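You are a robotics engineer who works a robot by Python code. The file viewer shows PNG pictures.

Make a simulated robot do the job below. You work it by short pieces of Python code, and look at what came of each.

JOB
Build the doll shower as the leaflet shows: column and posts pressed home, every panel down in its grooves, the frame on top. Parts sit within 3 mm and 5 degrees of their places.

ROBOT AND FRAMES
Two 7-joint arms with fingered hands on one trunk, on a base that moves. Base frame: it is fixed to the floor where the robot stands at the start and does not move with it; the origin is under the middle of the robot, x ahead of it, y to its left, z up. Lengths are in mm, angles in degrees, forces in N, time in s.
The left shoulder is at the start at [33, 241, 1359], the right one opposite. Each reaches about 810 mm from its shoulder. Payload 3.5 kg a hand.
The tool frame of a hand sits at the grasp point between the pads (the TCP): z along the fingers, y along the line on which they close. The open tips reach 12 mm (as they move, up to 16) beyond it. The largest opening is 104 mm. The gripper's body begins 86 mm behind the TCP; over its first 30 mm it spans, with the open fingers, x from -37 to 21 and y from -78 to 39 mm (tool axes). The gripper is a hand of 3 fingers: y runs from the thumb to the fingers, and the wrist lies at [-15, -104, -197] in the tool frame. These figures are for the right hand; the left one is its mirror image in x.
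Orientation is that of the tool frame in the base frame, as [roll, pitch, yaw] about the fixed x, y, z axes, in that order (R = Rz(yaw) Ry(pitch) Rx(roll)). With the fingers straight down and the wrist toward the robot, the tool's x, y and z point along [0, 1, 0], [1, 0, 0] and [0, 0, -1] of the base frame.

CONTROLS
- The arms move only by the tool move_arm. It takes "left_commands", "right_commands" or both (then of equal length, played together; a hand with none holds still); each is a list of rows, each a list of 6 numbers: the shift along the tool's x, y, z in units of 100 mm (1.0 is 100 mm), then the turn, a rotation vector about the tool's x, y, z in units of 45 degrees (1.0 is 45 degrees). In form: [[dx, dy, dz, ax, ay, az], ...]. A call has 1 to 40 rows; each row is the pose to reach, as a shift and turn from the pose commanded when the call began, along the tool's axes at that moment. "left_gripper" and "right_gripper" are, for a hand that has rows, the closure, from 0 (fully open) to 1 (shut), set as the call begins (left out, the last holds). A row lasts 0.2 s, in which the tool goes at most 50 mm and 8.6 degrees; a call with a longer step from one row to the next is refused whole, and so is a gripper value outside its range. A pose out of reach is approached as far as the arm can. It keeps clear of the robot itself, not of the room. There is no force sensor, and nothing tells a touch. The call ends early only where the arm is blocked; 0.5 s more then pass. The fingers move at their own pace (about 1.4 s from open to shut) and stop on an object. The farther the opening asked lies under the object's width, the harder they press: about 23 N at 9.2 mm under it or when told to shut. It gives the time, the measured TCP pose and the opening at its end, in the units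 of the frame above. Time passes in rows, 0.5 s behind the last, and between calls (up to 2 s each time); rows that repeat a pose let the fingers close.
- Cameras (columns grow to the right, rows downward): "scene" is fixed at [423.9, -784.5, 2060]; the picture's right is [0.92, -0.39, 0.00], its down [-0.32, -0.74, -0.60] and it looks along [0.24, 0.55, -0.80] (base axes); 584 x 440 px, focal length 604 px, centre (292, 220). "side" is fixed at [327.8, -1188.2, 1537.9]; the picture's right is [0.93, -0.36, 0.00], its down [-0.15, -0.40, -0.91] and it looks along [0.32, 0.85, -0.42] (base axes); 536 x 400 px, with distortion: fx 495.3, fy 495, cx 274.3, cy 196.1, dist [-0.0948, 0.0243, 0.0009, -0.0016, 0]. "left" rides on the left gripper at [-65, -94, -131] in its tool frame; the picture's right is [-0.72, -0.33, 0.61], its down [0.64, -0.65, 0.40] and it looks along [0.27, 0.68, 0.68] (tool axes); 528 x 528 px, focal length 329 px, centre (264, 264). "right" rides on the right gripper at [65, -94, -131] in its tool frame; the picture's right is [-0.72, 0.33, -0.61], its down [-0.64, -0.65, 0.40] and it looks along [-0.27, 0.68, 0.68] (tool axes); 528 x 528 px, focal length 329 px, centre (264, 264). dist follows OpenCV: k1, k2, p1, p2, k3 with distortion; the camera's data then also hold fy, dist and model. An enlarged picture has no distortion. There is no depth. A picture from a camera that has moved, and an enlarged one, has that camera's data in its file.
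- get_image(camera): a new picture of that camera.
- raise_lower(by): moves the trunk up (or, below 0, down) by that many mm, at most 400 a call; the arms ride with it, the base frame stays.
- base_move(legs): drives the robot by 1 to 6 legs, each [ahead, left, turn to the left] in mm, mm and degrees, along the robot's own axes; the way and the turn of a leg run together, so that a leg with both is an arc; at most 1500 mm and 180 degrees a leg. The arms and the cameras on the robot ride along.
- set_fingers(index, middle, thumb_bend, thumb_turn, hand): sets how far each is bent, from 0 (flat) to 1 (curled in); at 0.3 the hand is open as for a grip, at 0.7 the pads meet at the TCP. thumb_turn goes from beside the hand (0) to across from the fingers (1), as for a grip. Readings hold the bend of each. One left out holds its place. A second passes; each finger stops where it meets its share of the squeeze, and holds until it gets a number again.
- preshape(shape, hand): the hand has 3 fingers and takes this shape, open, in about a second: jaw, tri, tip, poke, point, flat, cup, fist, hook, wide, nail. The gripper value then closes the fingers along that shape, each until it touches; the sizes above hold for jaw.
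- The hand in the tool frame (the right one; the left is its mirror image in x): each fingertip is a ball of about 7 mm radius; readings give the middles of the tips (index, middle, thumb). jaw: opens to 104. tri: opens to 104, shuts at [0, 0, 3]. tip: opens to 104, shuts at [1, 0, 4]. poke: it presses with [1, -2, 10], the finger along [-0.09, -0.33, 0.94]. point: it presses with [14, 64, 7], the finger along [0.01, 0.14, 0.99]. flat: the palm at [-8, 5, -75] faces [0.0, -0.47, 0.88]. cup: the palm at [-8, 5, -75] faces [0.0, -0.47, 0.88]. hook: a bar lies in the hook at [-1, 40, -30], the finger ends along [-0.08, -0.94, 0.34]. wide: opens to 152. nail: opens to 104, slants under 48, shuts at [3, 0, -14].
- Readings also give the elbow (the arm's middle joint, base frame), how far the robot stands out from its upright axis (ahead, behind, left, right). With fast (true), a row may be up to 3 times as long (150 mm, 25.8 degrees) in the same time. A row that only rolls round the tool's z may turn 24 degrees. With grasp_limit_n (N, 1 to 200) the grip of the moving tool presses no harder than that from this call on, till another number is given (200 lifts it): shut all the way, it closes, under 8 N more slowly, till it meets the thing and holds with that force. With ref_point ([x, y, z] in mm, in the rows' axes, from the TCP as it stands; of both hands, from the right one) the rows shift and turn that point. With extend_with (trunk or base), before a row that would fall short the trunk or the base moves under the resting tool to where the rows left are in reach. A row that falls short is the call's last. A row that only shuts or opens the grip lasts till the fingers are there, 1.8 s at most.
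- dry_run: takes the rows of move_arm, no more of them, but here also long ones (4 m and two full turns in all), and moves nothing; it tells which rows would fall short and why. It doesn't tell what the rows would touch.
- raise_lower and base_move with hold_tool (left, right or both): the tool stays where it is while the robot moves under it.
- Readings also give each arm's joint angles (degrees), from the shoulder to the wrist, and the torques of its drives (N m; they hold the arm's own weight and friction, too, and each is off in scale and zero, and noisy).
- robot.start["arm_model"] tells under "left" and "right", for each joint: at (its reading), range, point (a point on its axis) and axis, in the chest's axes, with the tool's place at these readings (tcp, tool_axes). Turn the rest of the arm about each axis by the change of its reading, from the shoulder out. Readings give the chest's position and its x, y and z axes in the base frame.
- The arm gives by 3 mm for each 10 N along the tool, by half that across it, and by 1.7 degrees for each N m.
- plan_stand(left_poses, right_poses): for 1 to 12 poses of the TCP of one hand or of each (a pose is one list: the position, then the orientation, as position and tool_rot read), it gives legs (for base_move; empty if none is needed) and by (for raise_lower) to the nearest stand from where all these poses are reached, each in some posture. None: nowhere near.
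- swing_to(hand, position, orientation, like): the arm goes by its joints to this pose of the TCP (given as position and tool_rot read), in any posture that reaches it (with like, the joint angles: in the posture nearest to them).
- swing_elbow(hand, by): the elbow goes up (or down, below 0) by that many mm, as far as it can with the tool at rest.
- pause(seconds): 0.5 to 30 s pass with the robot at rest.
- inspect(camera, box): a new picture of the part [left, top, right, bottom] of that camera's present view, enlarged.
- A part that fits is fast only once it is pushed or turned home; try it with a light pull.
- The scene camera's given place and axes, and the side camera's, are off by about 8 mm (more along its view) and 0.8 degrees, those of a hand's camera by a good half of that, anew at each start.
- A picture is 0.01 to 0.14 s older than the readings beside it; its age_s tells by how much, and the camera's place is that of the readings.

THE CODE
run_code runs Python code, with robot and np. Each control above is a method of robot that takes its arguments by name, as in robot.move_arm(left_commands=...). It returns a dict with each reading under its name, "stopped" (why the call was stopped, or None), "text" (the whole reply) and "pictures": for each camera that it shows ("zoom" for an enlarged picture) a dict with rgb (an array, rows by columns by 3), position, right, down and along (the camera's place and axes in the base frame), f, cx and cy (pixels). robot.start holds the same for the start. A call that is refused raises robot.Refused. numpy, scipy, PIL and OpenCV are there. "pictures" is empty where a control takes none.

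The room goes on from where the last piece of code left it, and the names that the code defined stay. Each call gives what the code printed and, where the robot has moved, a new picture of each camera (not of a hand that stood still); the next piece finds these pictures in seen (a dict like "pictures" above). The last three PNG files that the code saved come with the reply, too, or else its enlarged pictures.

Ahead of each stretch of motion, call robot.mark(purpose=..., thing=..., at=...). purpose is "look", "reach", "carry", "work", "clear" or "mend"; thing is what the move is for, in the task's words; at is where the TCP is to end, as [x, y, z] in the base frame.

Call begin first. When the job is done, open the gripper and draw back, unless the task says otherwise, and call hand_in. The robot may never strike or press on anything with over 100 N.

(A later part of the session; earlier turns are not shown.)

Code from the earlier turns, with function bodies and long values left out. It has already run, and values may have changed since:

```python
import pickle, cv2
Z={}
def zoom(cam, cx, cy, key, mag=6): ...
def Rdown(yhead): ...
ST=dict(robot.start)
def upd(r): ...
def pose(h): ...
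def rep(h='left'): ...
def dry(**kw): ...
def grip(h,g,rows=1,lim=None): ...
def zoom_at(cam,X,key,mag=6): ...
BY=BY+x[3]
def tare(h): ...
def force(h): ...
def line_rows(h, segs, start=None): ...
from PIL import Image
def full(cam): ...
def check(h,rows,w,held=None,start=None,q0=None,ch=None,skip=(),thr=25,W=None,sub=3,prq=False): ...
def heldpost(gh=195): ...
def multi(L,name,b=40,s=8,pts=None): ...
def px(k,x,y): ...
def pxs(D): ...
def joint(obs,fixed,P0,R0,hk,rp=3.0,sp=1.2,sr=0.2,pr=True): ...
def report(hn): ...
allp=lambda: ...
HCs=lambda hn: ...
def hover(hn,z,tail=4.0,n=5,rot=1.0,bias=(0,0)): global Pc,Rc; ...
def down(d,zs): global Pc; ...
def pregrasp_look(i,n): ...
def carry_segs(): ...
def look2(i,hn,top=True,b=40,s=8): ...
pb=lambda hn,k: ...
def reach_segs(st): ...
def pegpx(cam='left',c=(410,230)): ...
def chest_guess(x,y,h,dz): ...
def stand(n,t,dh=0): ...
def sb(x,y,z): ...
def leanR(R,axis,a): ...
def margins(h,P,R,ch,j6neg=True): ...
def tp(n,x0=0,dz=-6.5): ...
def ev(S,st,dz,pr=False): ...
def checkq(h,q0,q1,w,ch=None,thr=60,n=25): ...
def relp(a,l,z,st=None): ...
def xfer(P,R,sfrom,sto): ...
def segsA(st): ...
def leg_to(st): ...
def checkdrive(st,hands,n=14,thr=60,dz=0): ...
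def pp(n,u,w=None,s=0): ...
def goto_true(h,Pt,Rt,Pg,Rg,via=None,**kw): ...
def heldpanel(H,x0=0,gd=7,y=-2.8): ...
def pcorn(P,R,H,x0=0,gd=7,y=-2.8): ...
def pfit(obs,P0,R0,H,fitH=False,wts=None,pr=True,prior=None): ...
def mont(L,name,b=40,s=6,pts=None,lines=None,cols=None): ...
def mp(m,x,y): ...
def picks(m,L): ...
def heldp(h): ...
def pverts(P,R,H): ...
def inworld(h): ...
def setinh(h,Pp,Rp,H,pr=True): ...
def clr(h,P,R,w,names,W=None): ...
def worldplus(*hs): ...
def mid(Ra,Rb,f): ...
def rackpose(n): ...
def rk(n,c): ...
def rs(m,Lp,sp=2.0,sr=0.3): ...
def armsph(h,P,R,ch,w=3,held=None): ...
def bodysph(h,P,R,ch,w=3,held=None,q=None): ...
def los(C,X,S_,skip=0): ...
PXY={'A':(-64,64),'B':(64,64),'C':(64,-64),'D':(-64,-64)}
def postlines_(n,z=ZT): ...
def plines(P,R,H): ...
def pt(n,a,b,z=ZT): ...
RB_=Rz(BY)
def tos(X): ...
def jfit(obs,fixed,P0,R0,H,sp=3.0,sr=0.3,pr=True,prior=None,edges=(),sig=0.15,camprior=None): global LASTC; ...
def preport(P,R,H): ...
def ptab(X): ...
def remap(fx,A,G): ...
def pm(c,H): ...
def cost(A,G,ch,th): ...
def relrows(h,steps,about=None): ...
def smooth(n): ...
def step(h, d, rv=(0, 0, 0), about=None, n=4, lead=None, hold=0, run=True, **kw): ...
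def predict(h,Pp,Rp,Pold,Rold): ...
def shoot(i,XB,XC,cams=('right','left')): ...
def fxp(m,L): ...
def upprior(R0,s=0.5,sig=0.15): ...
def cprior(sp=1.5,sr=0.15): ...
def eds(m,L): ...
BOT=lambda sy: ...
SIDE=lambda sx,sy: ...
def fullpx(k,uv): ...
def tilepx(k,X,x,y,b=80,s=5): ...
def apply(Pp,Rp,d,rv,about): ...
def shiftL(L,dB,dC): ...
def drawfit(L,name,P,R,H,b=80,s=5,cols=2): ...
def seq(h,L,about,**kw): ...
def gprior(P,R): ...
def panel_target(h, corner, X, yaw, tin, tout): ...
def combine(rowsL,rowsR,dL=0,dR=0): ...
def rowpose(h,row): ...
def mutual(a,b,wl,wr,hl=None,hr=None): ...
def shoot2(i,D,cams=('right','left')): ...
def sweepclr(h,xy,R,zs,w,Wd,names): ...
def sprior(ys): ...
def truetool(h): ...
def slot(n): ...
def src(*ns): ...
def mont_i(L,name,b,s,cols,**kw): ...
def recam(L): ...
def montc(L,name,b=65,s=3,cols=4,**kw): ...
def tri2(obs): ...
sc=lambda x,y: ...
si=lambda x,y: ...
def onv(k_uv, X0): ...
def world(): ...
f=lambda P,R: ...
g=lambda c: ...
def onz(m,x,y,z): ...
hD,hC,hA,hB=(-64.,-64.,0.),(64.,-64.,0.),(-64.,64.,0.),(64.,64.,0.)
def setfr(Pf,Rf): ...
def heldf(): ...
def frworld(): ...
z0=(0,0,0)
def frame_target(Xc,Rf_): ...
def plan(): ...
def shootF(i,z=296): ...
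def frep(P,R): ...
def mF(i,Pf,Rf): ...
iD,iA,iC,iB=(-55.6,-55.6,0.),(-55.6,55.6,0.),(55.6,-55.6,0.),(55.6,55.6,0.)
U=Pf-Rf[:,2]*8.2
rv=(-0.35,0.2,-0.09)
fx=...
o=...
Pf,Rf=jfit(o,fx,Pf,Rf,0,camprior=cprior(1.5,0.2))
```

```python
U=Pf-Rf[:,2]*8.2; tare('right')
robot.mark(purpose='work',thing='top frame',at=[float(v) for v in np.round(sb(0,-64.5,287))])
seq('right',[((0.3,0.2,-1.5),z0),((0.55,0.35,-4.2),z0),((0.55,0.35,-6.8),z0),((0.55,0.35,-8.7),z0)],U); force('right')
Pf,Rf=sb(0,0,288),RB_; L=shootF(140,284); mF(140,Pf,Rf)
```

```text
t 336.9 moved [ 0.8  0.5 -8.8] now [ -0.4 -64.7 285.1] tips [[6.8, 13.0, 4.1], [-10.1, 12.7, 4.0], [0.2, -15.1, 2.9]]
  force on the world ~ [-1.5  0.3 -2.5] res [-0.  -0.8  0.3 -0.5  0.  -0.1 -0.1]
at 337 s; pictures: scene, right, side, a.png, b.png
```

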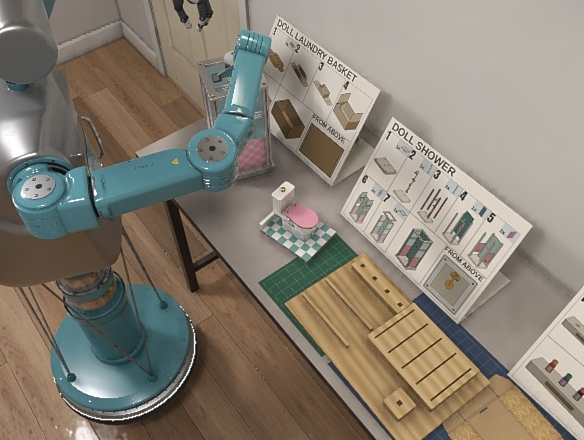

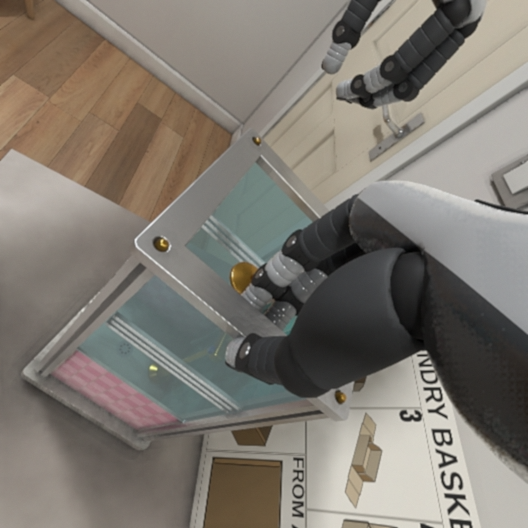

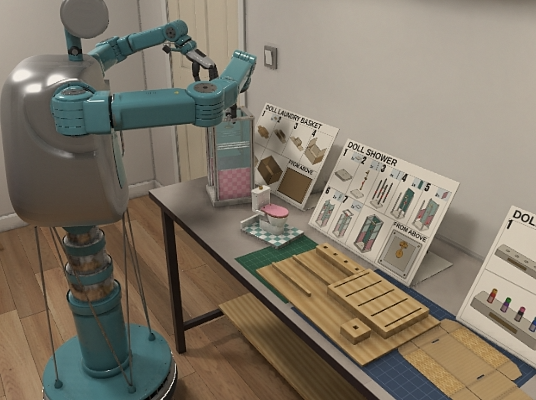

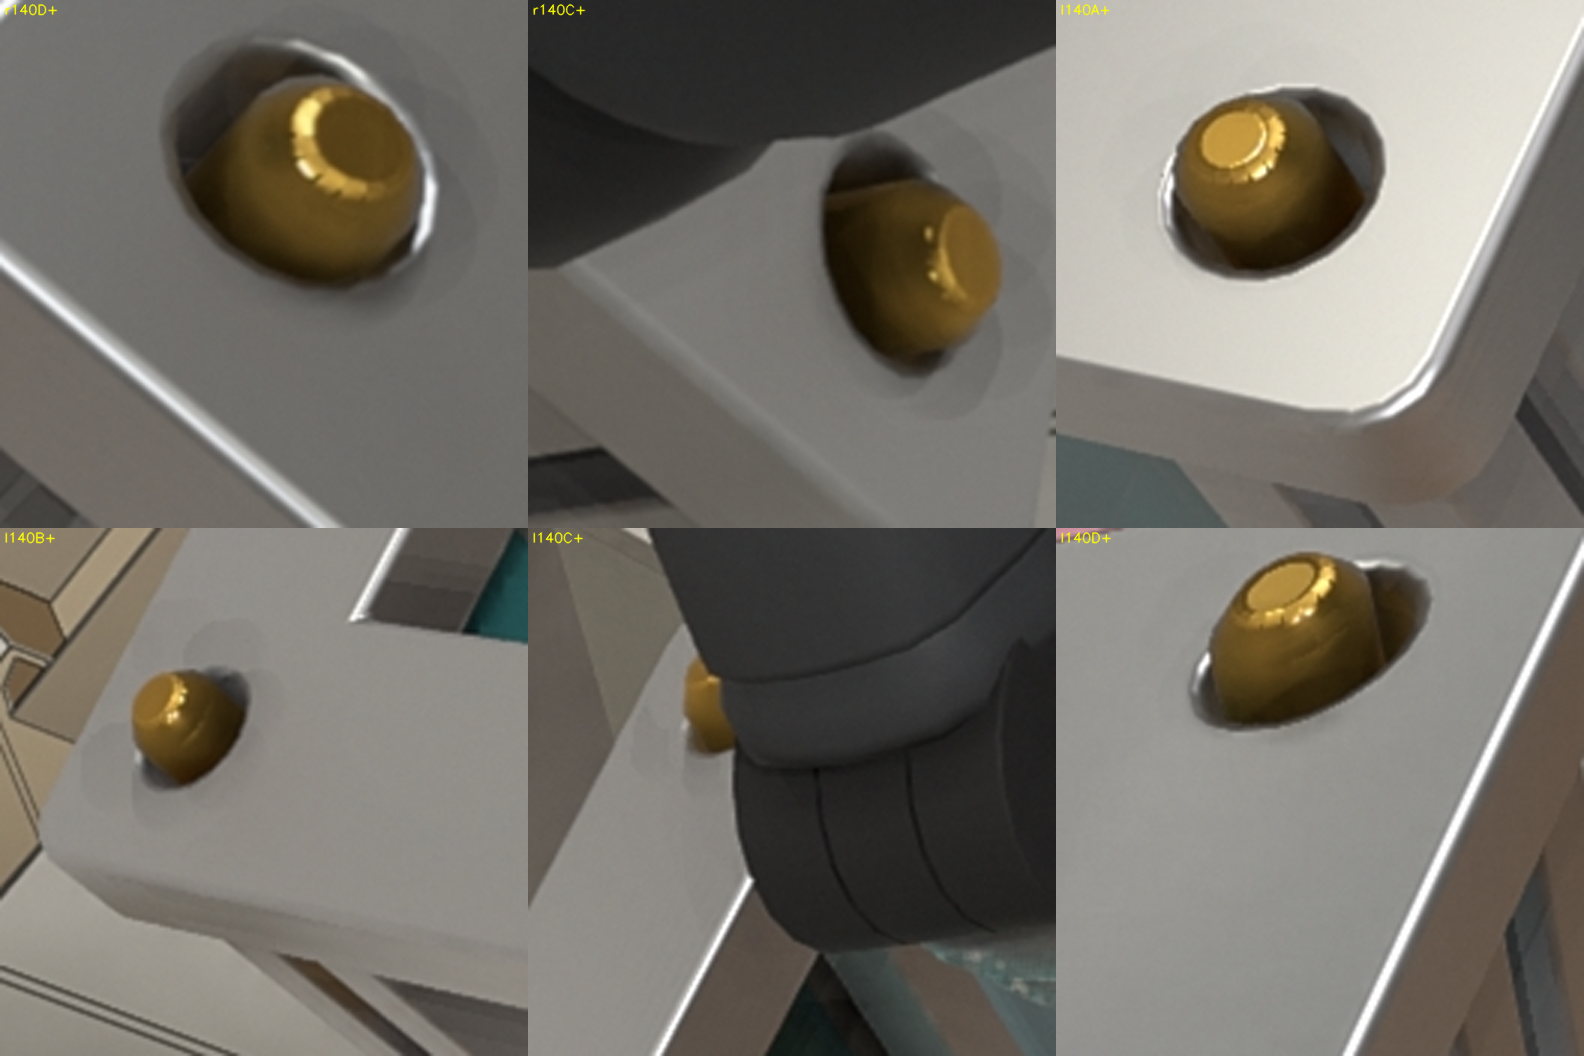

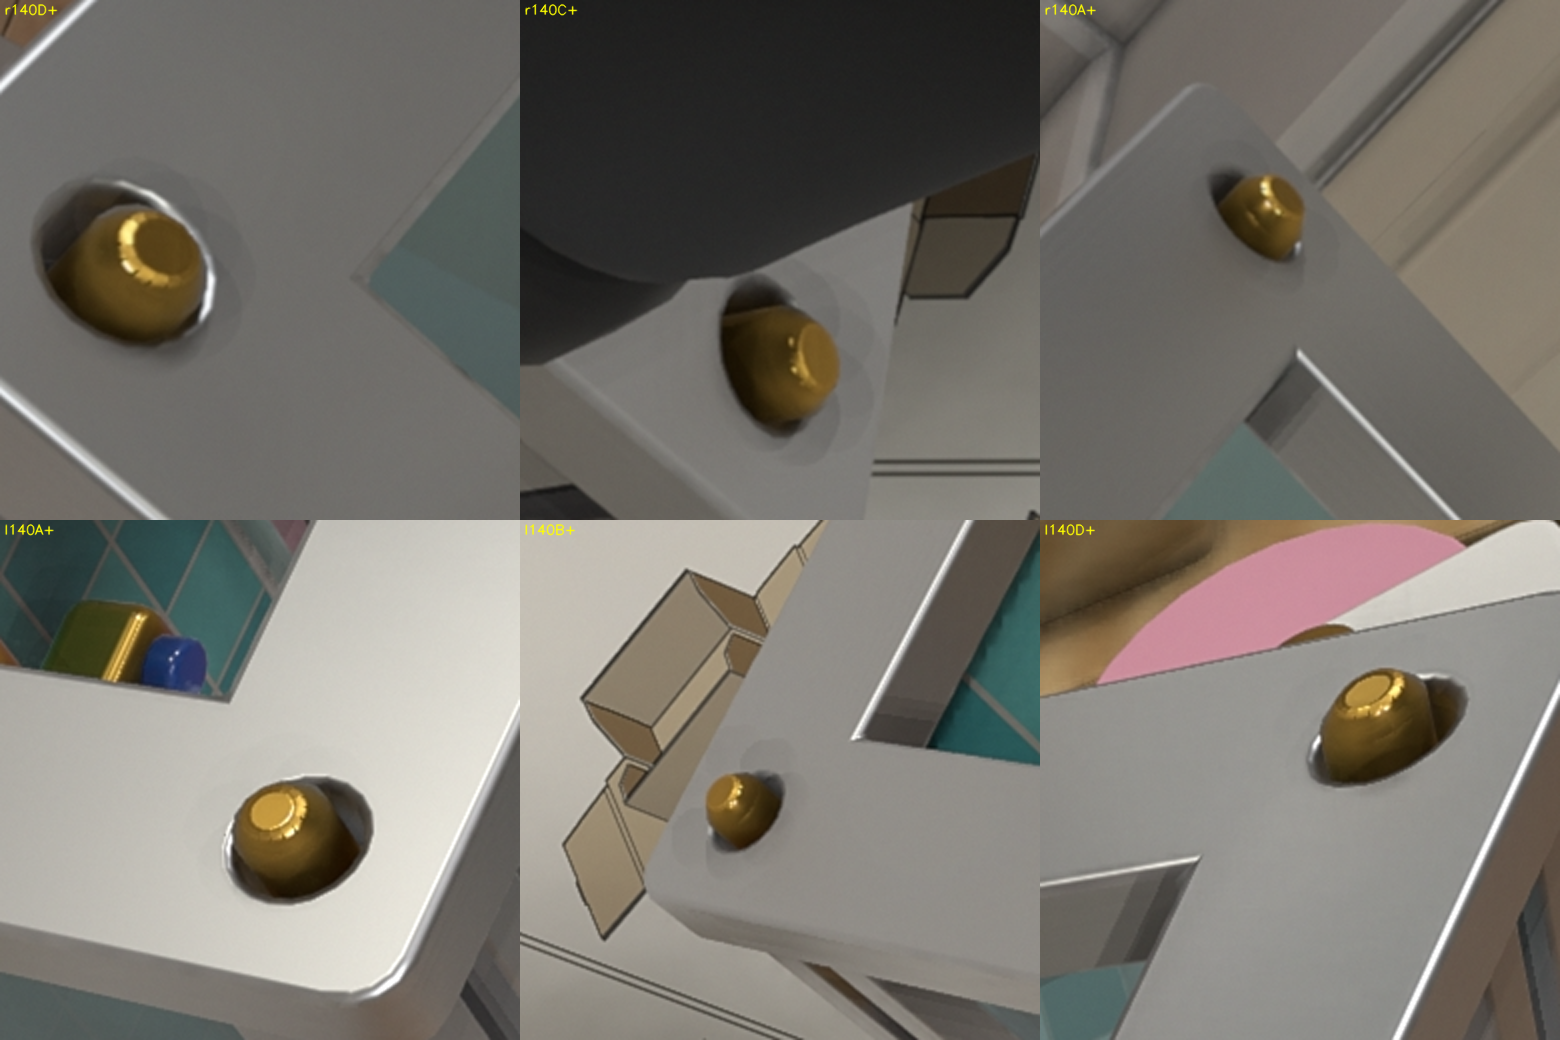

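```python
fx=[]
for n,x,y in[('D',360,141),('C',970,257),('A',1234,139),('B',154,700),('D',1282,586)]:
    k,uv=mp('a',x,y); fx.append((k,sb(*PXY[n],291.05),uv))
k,uv=mp('b',1283,194); fx.append((k,sb(*PXY['A'],291.05),uv))
o=picks('b',[(hD,123,265),(iD,350,276),(iA,1298,348),(hA,298,839),(iA,230,703),(iB,849,740),(hD,1388,730),(iD,1202,856)])
Pf,Rf=jfit(o,fx,Pf,Rf,0,camprior=cprior(1.5,0.15)); frep(Pf,Rf)
_world4=world
def world():
    W=_world4()
    for s in(-1,1):
        W['fv%d'%s]=(sb(0,s*64.5,283.9),RB_,np.array([73.5,9,4.1])); W['fu%d'%s]=(sb(s*64.5,0,283.9),RB_,np.array([9,73.5,4.1]))
    return W
PeR,ReR=sb(-120,-215,375),Rdown(BY+45); PeL,ReL=sb(-130,235,365),Rdown(BY-20)
def planout():
    PL0,RL0=pose('left'); PR0,RR0=pose('right')
    rR=line_rows('right',[([(PR0+[0,0,28],RR0)],dict(v=14)),([(PR0+RB_@np.array([-15,-40,70.]),mid(RR0,ReR,0.15)),(PeR,ReR)],dict(v=32,blend=20))])
    rL=line_rows('left',[([(PeL,ReL)],dict(v=16))]); return rL,rR
rL,rR=planout(); print(len(rL),len(rR)); check('right',rR,32,None,thr=25,prq=True); check('right',rR,104,None,thr=25); check('left',rL,104,None,thr=40)
a,b=combine(rL,rR); mutual(a,b,104,104); dry(left=a,right=b)
```

```text
panel res [[-0.0, -0.1], [0.1, 0.1], [-0.1, -0.1], [0.0, 0.1], [-0.1, -0.1], [0.1, -0.1], [0.1, -0.1], [-0.1, 0.1]]
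fixed rms 0.08 [] edges []
 cam left [ 0.03  2.07 -1.82 -0.18  0.02 -0.35]
 cam right [-2.2   2.39  0.06  0.11 -0.24 -0.07]
  hole D off [-0.76  0.2 ] underside z 279.8
  hole C off [-0.76 -0.  ] underside z 280.0
  hole A off [-0.55  0.2 ] underside z 279.7
  hole B off [-0.55 -0.  ] underside z 279.9
  centre [ -0.67   0.1  288.05] rot [-0.03 -0.08 -0.09]
10 13
    3 [ 741.  315. 1110.] [ 96.   5. -76.  66. 103. -69. -31.] el [ 582.  -10. 1244.] err 0.0
    6 [ 723.  280. 1148.] [100.  13. -75.  79. 102. -70. -17.] el [ 576.  -56. 1265.] err 0.0
    9 [ 667.  225. 1165.] [106.  29. -78. 107.  92. -68.  18.] el [ 546. -133. 1289.] err 0.0
    12 [ 616.  177. 1175.] [112.  39. -78. 125.  87. -74.  46.] el [ 513. -176. 1311.] err 0.0
    13 [ 612.  173. 1175.] [113.  39. -78. 127.  87. -75.  49.] el [ 511. -179. 1313.] err 0.0
check 13 rows: fv-1/finger 4@1, fv-1/thumb 11@1, glassR/finger 12@1, glassR/thumb 20@1 | q end [113.  39. -78. 127.  87. -75.  49.] err 0.0
check 13 rows: neck/finger 11@1 | q end [113.  39. -78. 127.  87. -75.  49.] err 0.0
check 10 rows: all clear | q end [111.  96. -77. 121.  99. -78.   7.] err 0.0
gap between arms [107, 115, 127, 145, 170, 202, 234, 265, 293, 316, 314, 309, 307]
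dry: every row is in reach
left fingertips at the last pose, as now bent (base frame): [[640.0, 612.0, 1162.0], [646.0, 627.0, 1162.0], [617.0, 628.0, 1163.0]]
right fingertips at the last pose, as now bent (base frame): [[616.0, 187.0, 1171.0], [628.0, 174.0, 1171.0], [600.0, 163.0, 1172.0]]
at 337 s; pictures: scene, side
```

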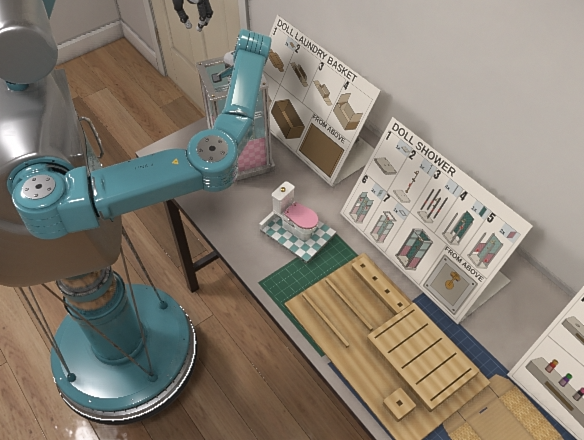

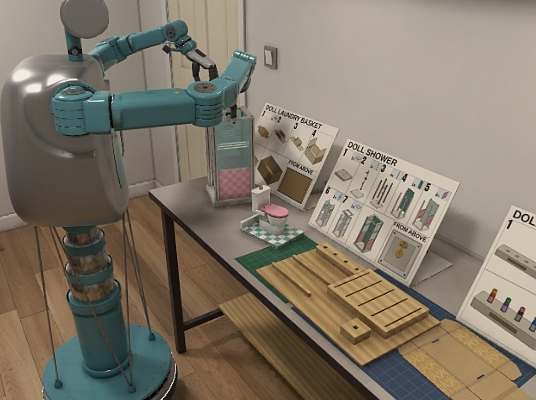

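```python
robot.mark(purpose='clear',thing='top frame',at=[float(v) for v in np.round(PeR)])
grip('right',0.68); print(ST['right_gripper_width'],ST['right_fingertips']); assert ST['right_gripper_width']>25
rL,rR=planout(); a,b=combine(rL,rR)
upd(robot.move_arm(left_commands=a,right_commands=b,left_gripper=0.0,right_gripper=0.0)); rep('left'); rep('right')
zoom_at('side',sb(0,0,145),'si141',3); zoom_at('scene',sb(0,0,145),'sc141',3)
Image.fromarray(np.hstack([cv2.resize(Z['si141']['rgb'],(804,600),interpolation=cv2.INTER_CUBIC),cv2.resize(Z['sc141']['rgb'],(796,600),interpolation=cv2.INTER_CUBIC)])).save('/tmp/a.png')
zoom_at('left',sb(0,0,170),'l141',1.8); zoom_at('right',sb(0,0,170),'r141',1.8)
Image.fromarray(np.hstack([cv2.resize(Z[k]['rgb'],(792,792),interpolation=cv2.INTER_CUBIC) for k in('l141','r141')])).save('/tmp/b.png')
```

```text
34.3 [[6.4, 24.5, 3.0], [-11.2, 23.9, 4.0], [-0.2, -25.1, 3.0]]
t 341.8 left [630.9, 623.6, 1165.2] [180.0, -0.2, 66.0] w 97.6 
  q [109.6, 95.5, -75.8, 121.3, 99.5, -77.5, 6.7] tq [4.35, -2.74, 6.31, -0.71, -0.12, 0.61, 0.11] elbow [311.4, 783.5, 1242.2] 
  tips [[-5.9, 54.1, 3.6], [11.3, 57.9, 3.2], [0.4, -58.5, 1.5]] base [233.7, 241.8, -2.6] chest [270.0, 242.7, 1237.3] [0.1036, -0.0047, 0.9946]
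t 341.8 right [613.2, 174.7, 1176.3] [-180.0, -0.1, 131.5] w 103.8 
  q [112.1, 39.1, -77.1, 126.6, 87.1, -75.0, 48.2] tq [9.47, -0.27, 5.52, -1.09, -0.34, 0.45, -0.06] elbow [511.0, -176.9, 1309.1] 
  tips [[6.0, 58.2, 3.0], [-10.2, 59.8, 4.1], [-0.2, -59.3, 1.6]] base [233.7, 241.8, -2.6] chest [270.0, 242.7, 1237.3] [0.1036, -0.0047, 0.9946]
at 344 s; pictures: scene, right, left, side, a.png, b.png
```

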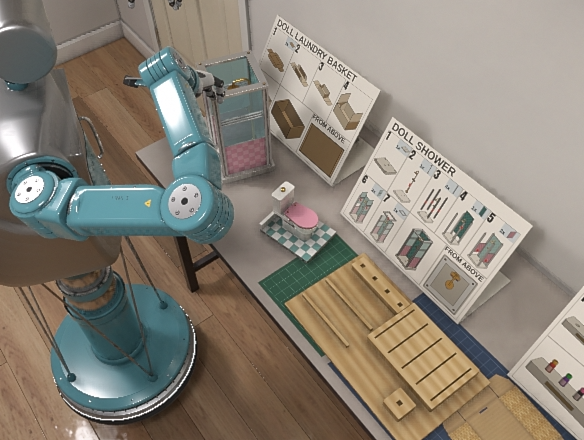

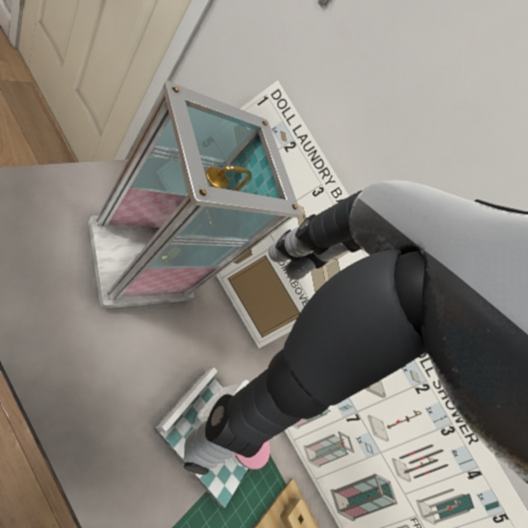

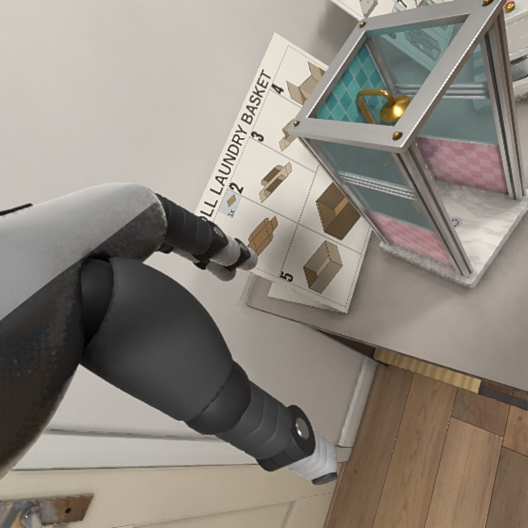

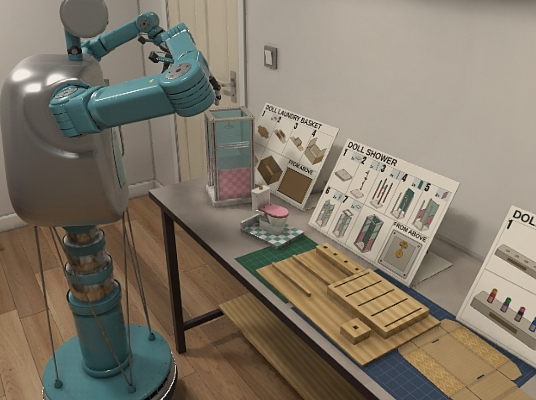

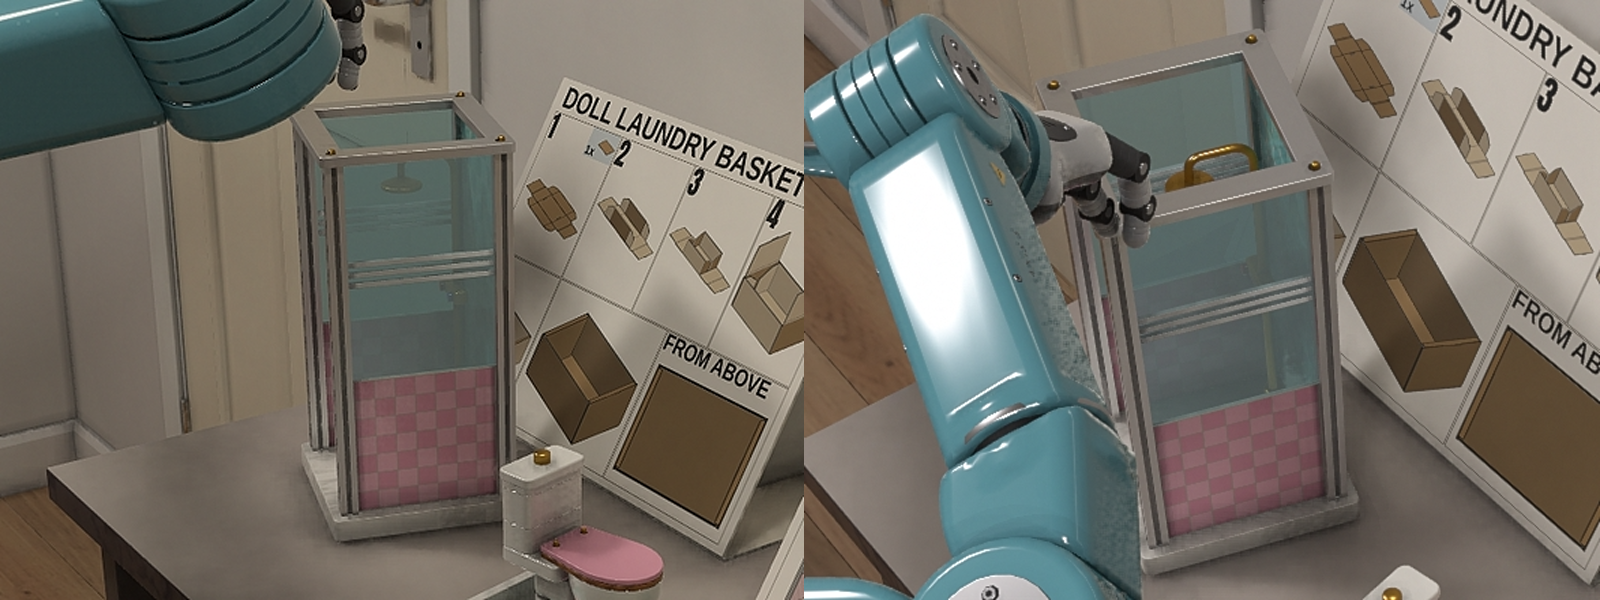

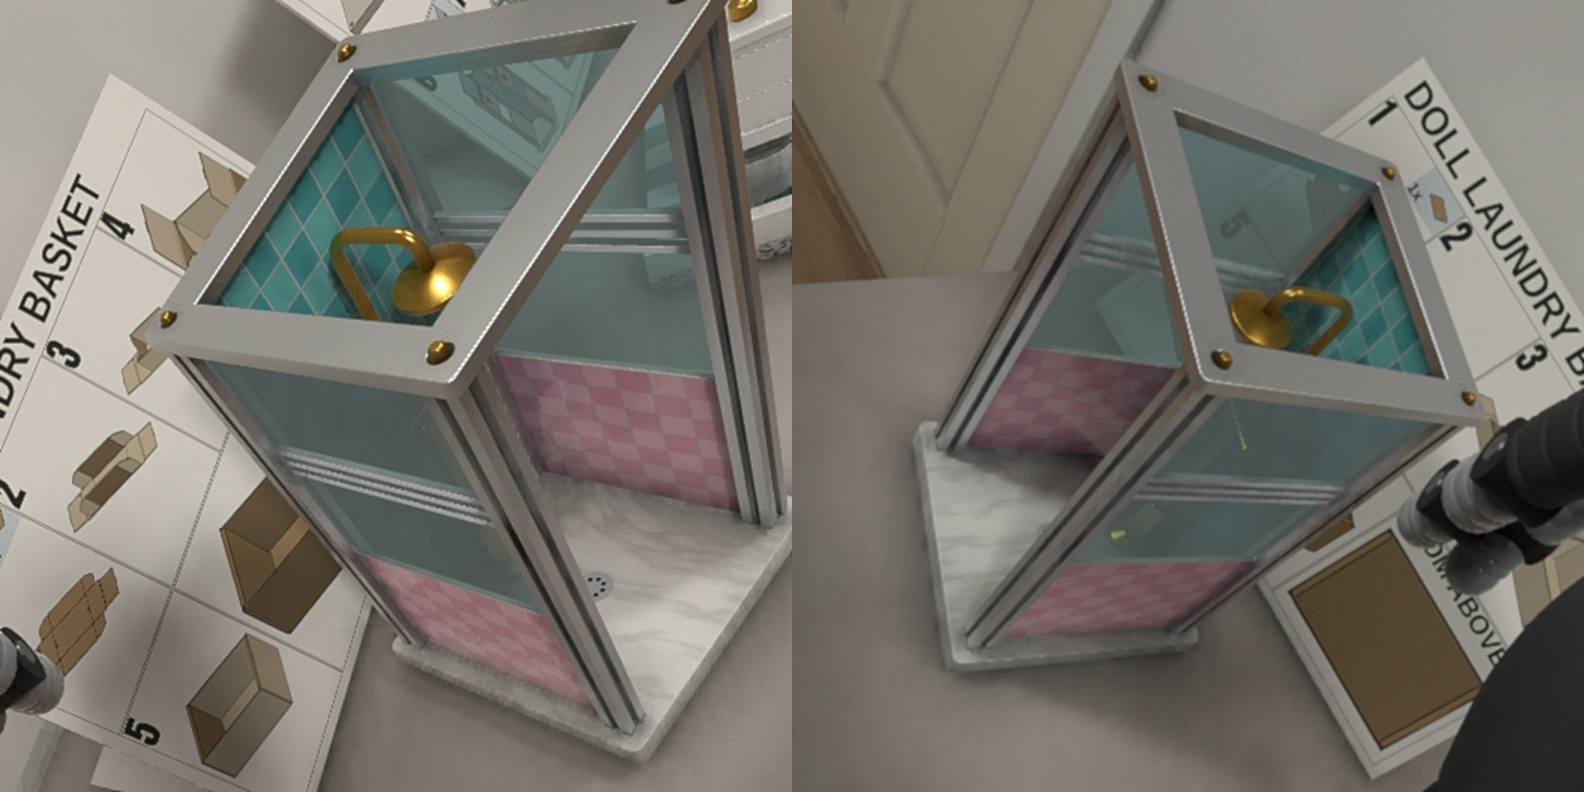

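```python
zoom('scene',437,222,'lf',2.9); zoom_at('side',sb(0,-64,270),'seat',6); zoom_at('side',sb(0,-64,50),'foot',6)
Image.fromarray(cv2.resize(Z['lf']['rgb'],None,fx=2.4,fy=2.4,interpolation=cv2.INTER_CUBIC)).save('/tmp/a.png')
Image.fromarray(np.hstack([cv2.resize(Z[k]['rgb'],(804,600),interpolation=cv2.INTER_CUBIC) for k in('seat','foot')])).save('/tmp/b.png')
s0,s1=robot.start['pictures']['scene']['rgb'],full('scene')['rgb']; d0,d1=robot.start['pictures']['side']['rgb'],full('side')['rgb']
rz=lambda im:cv2.resize(im,(800,600),interpolation=cv2.INTER_CUBIC)
Image.fromarray(np.vstack([np.hstack([rz(s0),rz(s1)]),np.hstack([rz(d0),rz(d1)])])).save('/tmp/c.png')
```

```text
at 348 s; pictures: a.png, b.png, c.png
```

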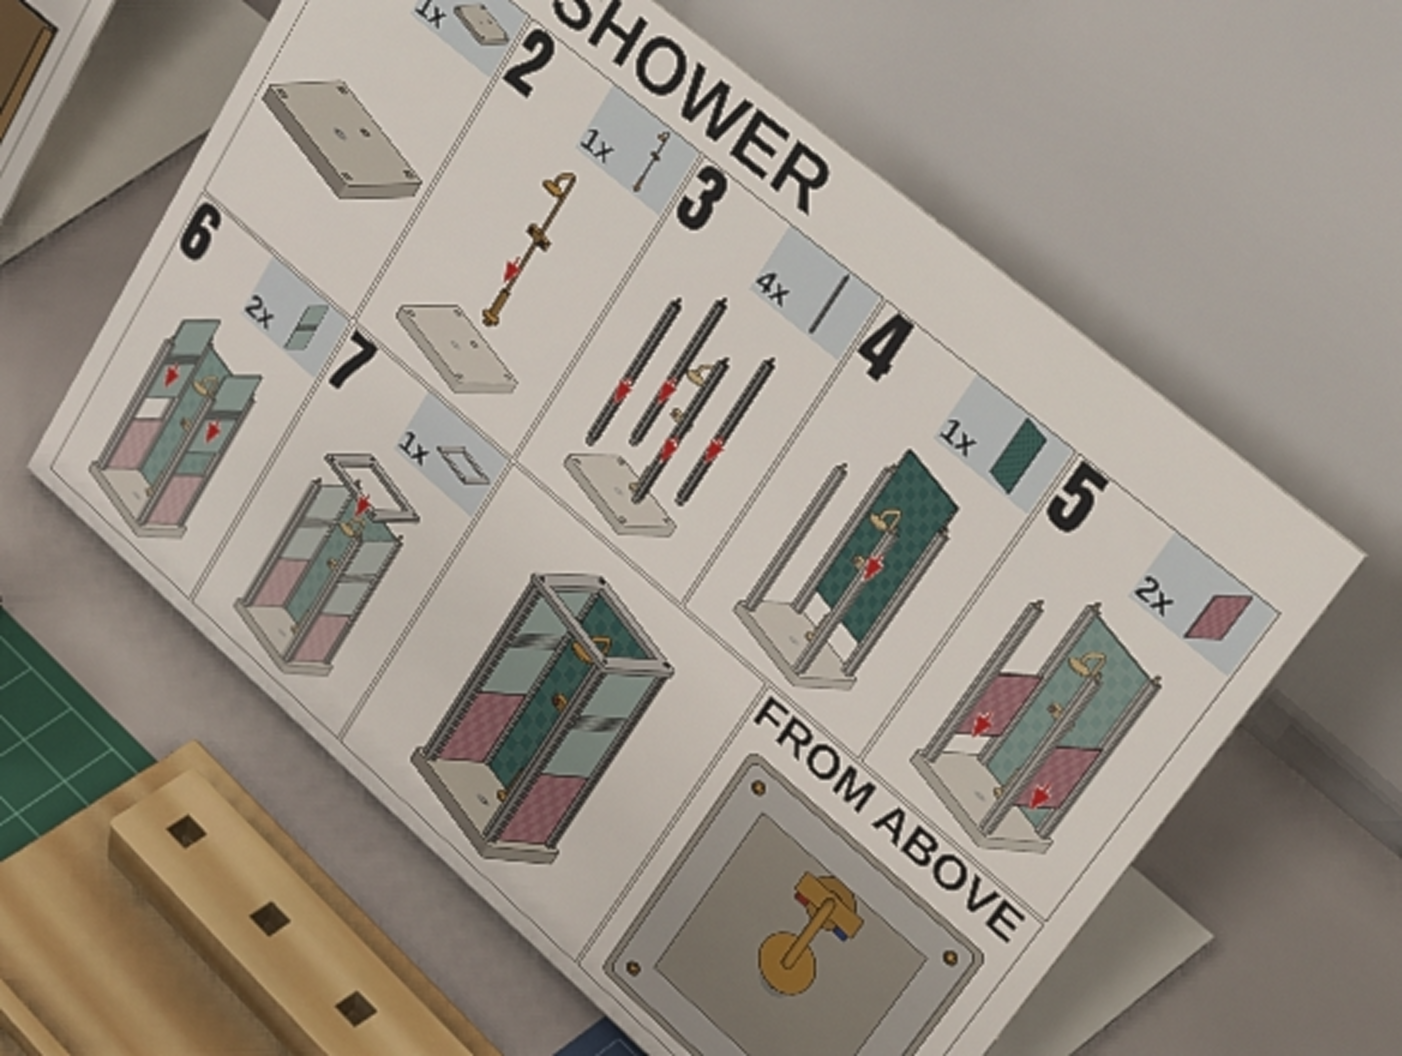

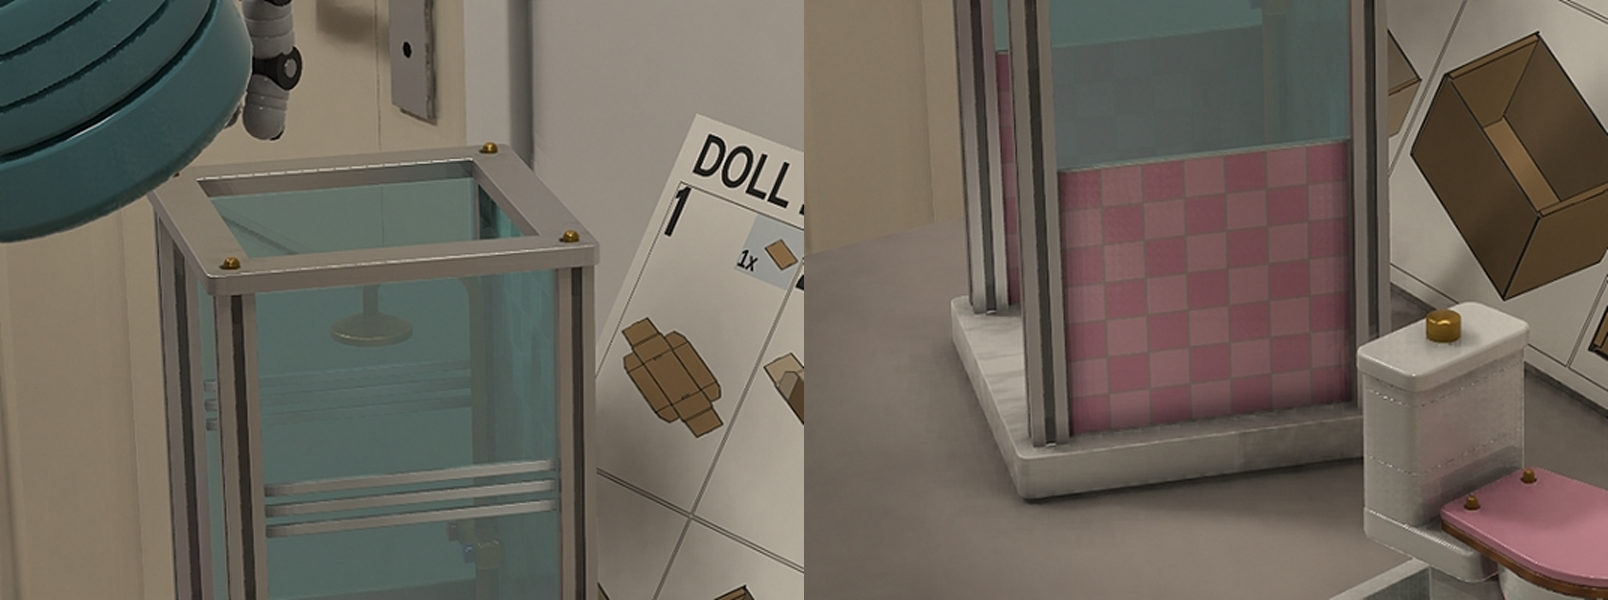

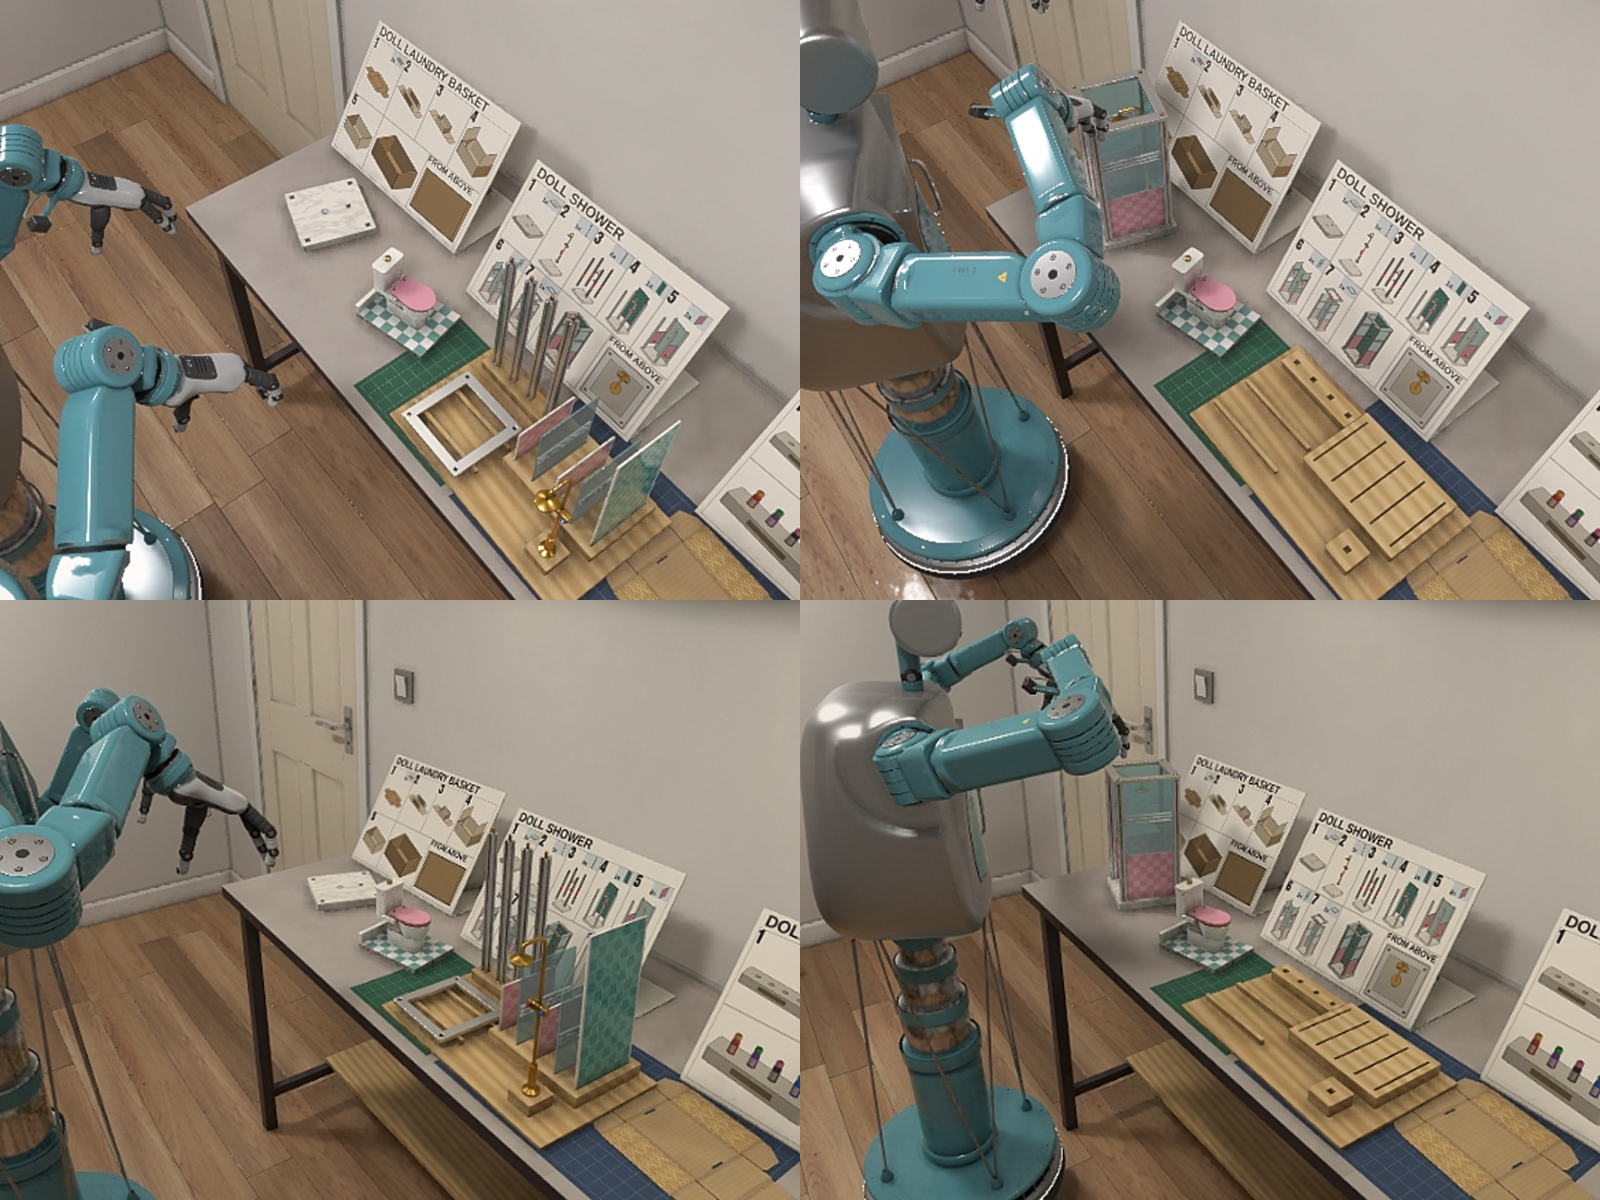

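Request:
hand_in()

```text
Handed in.
```

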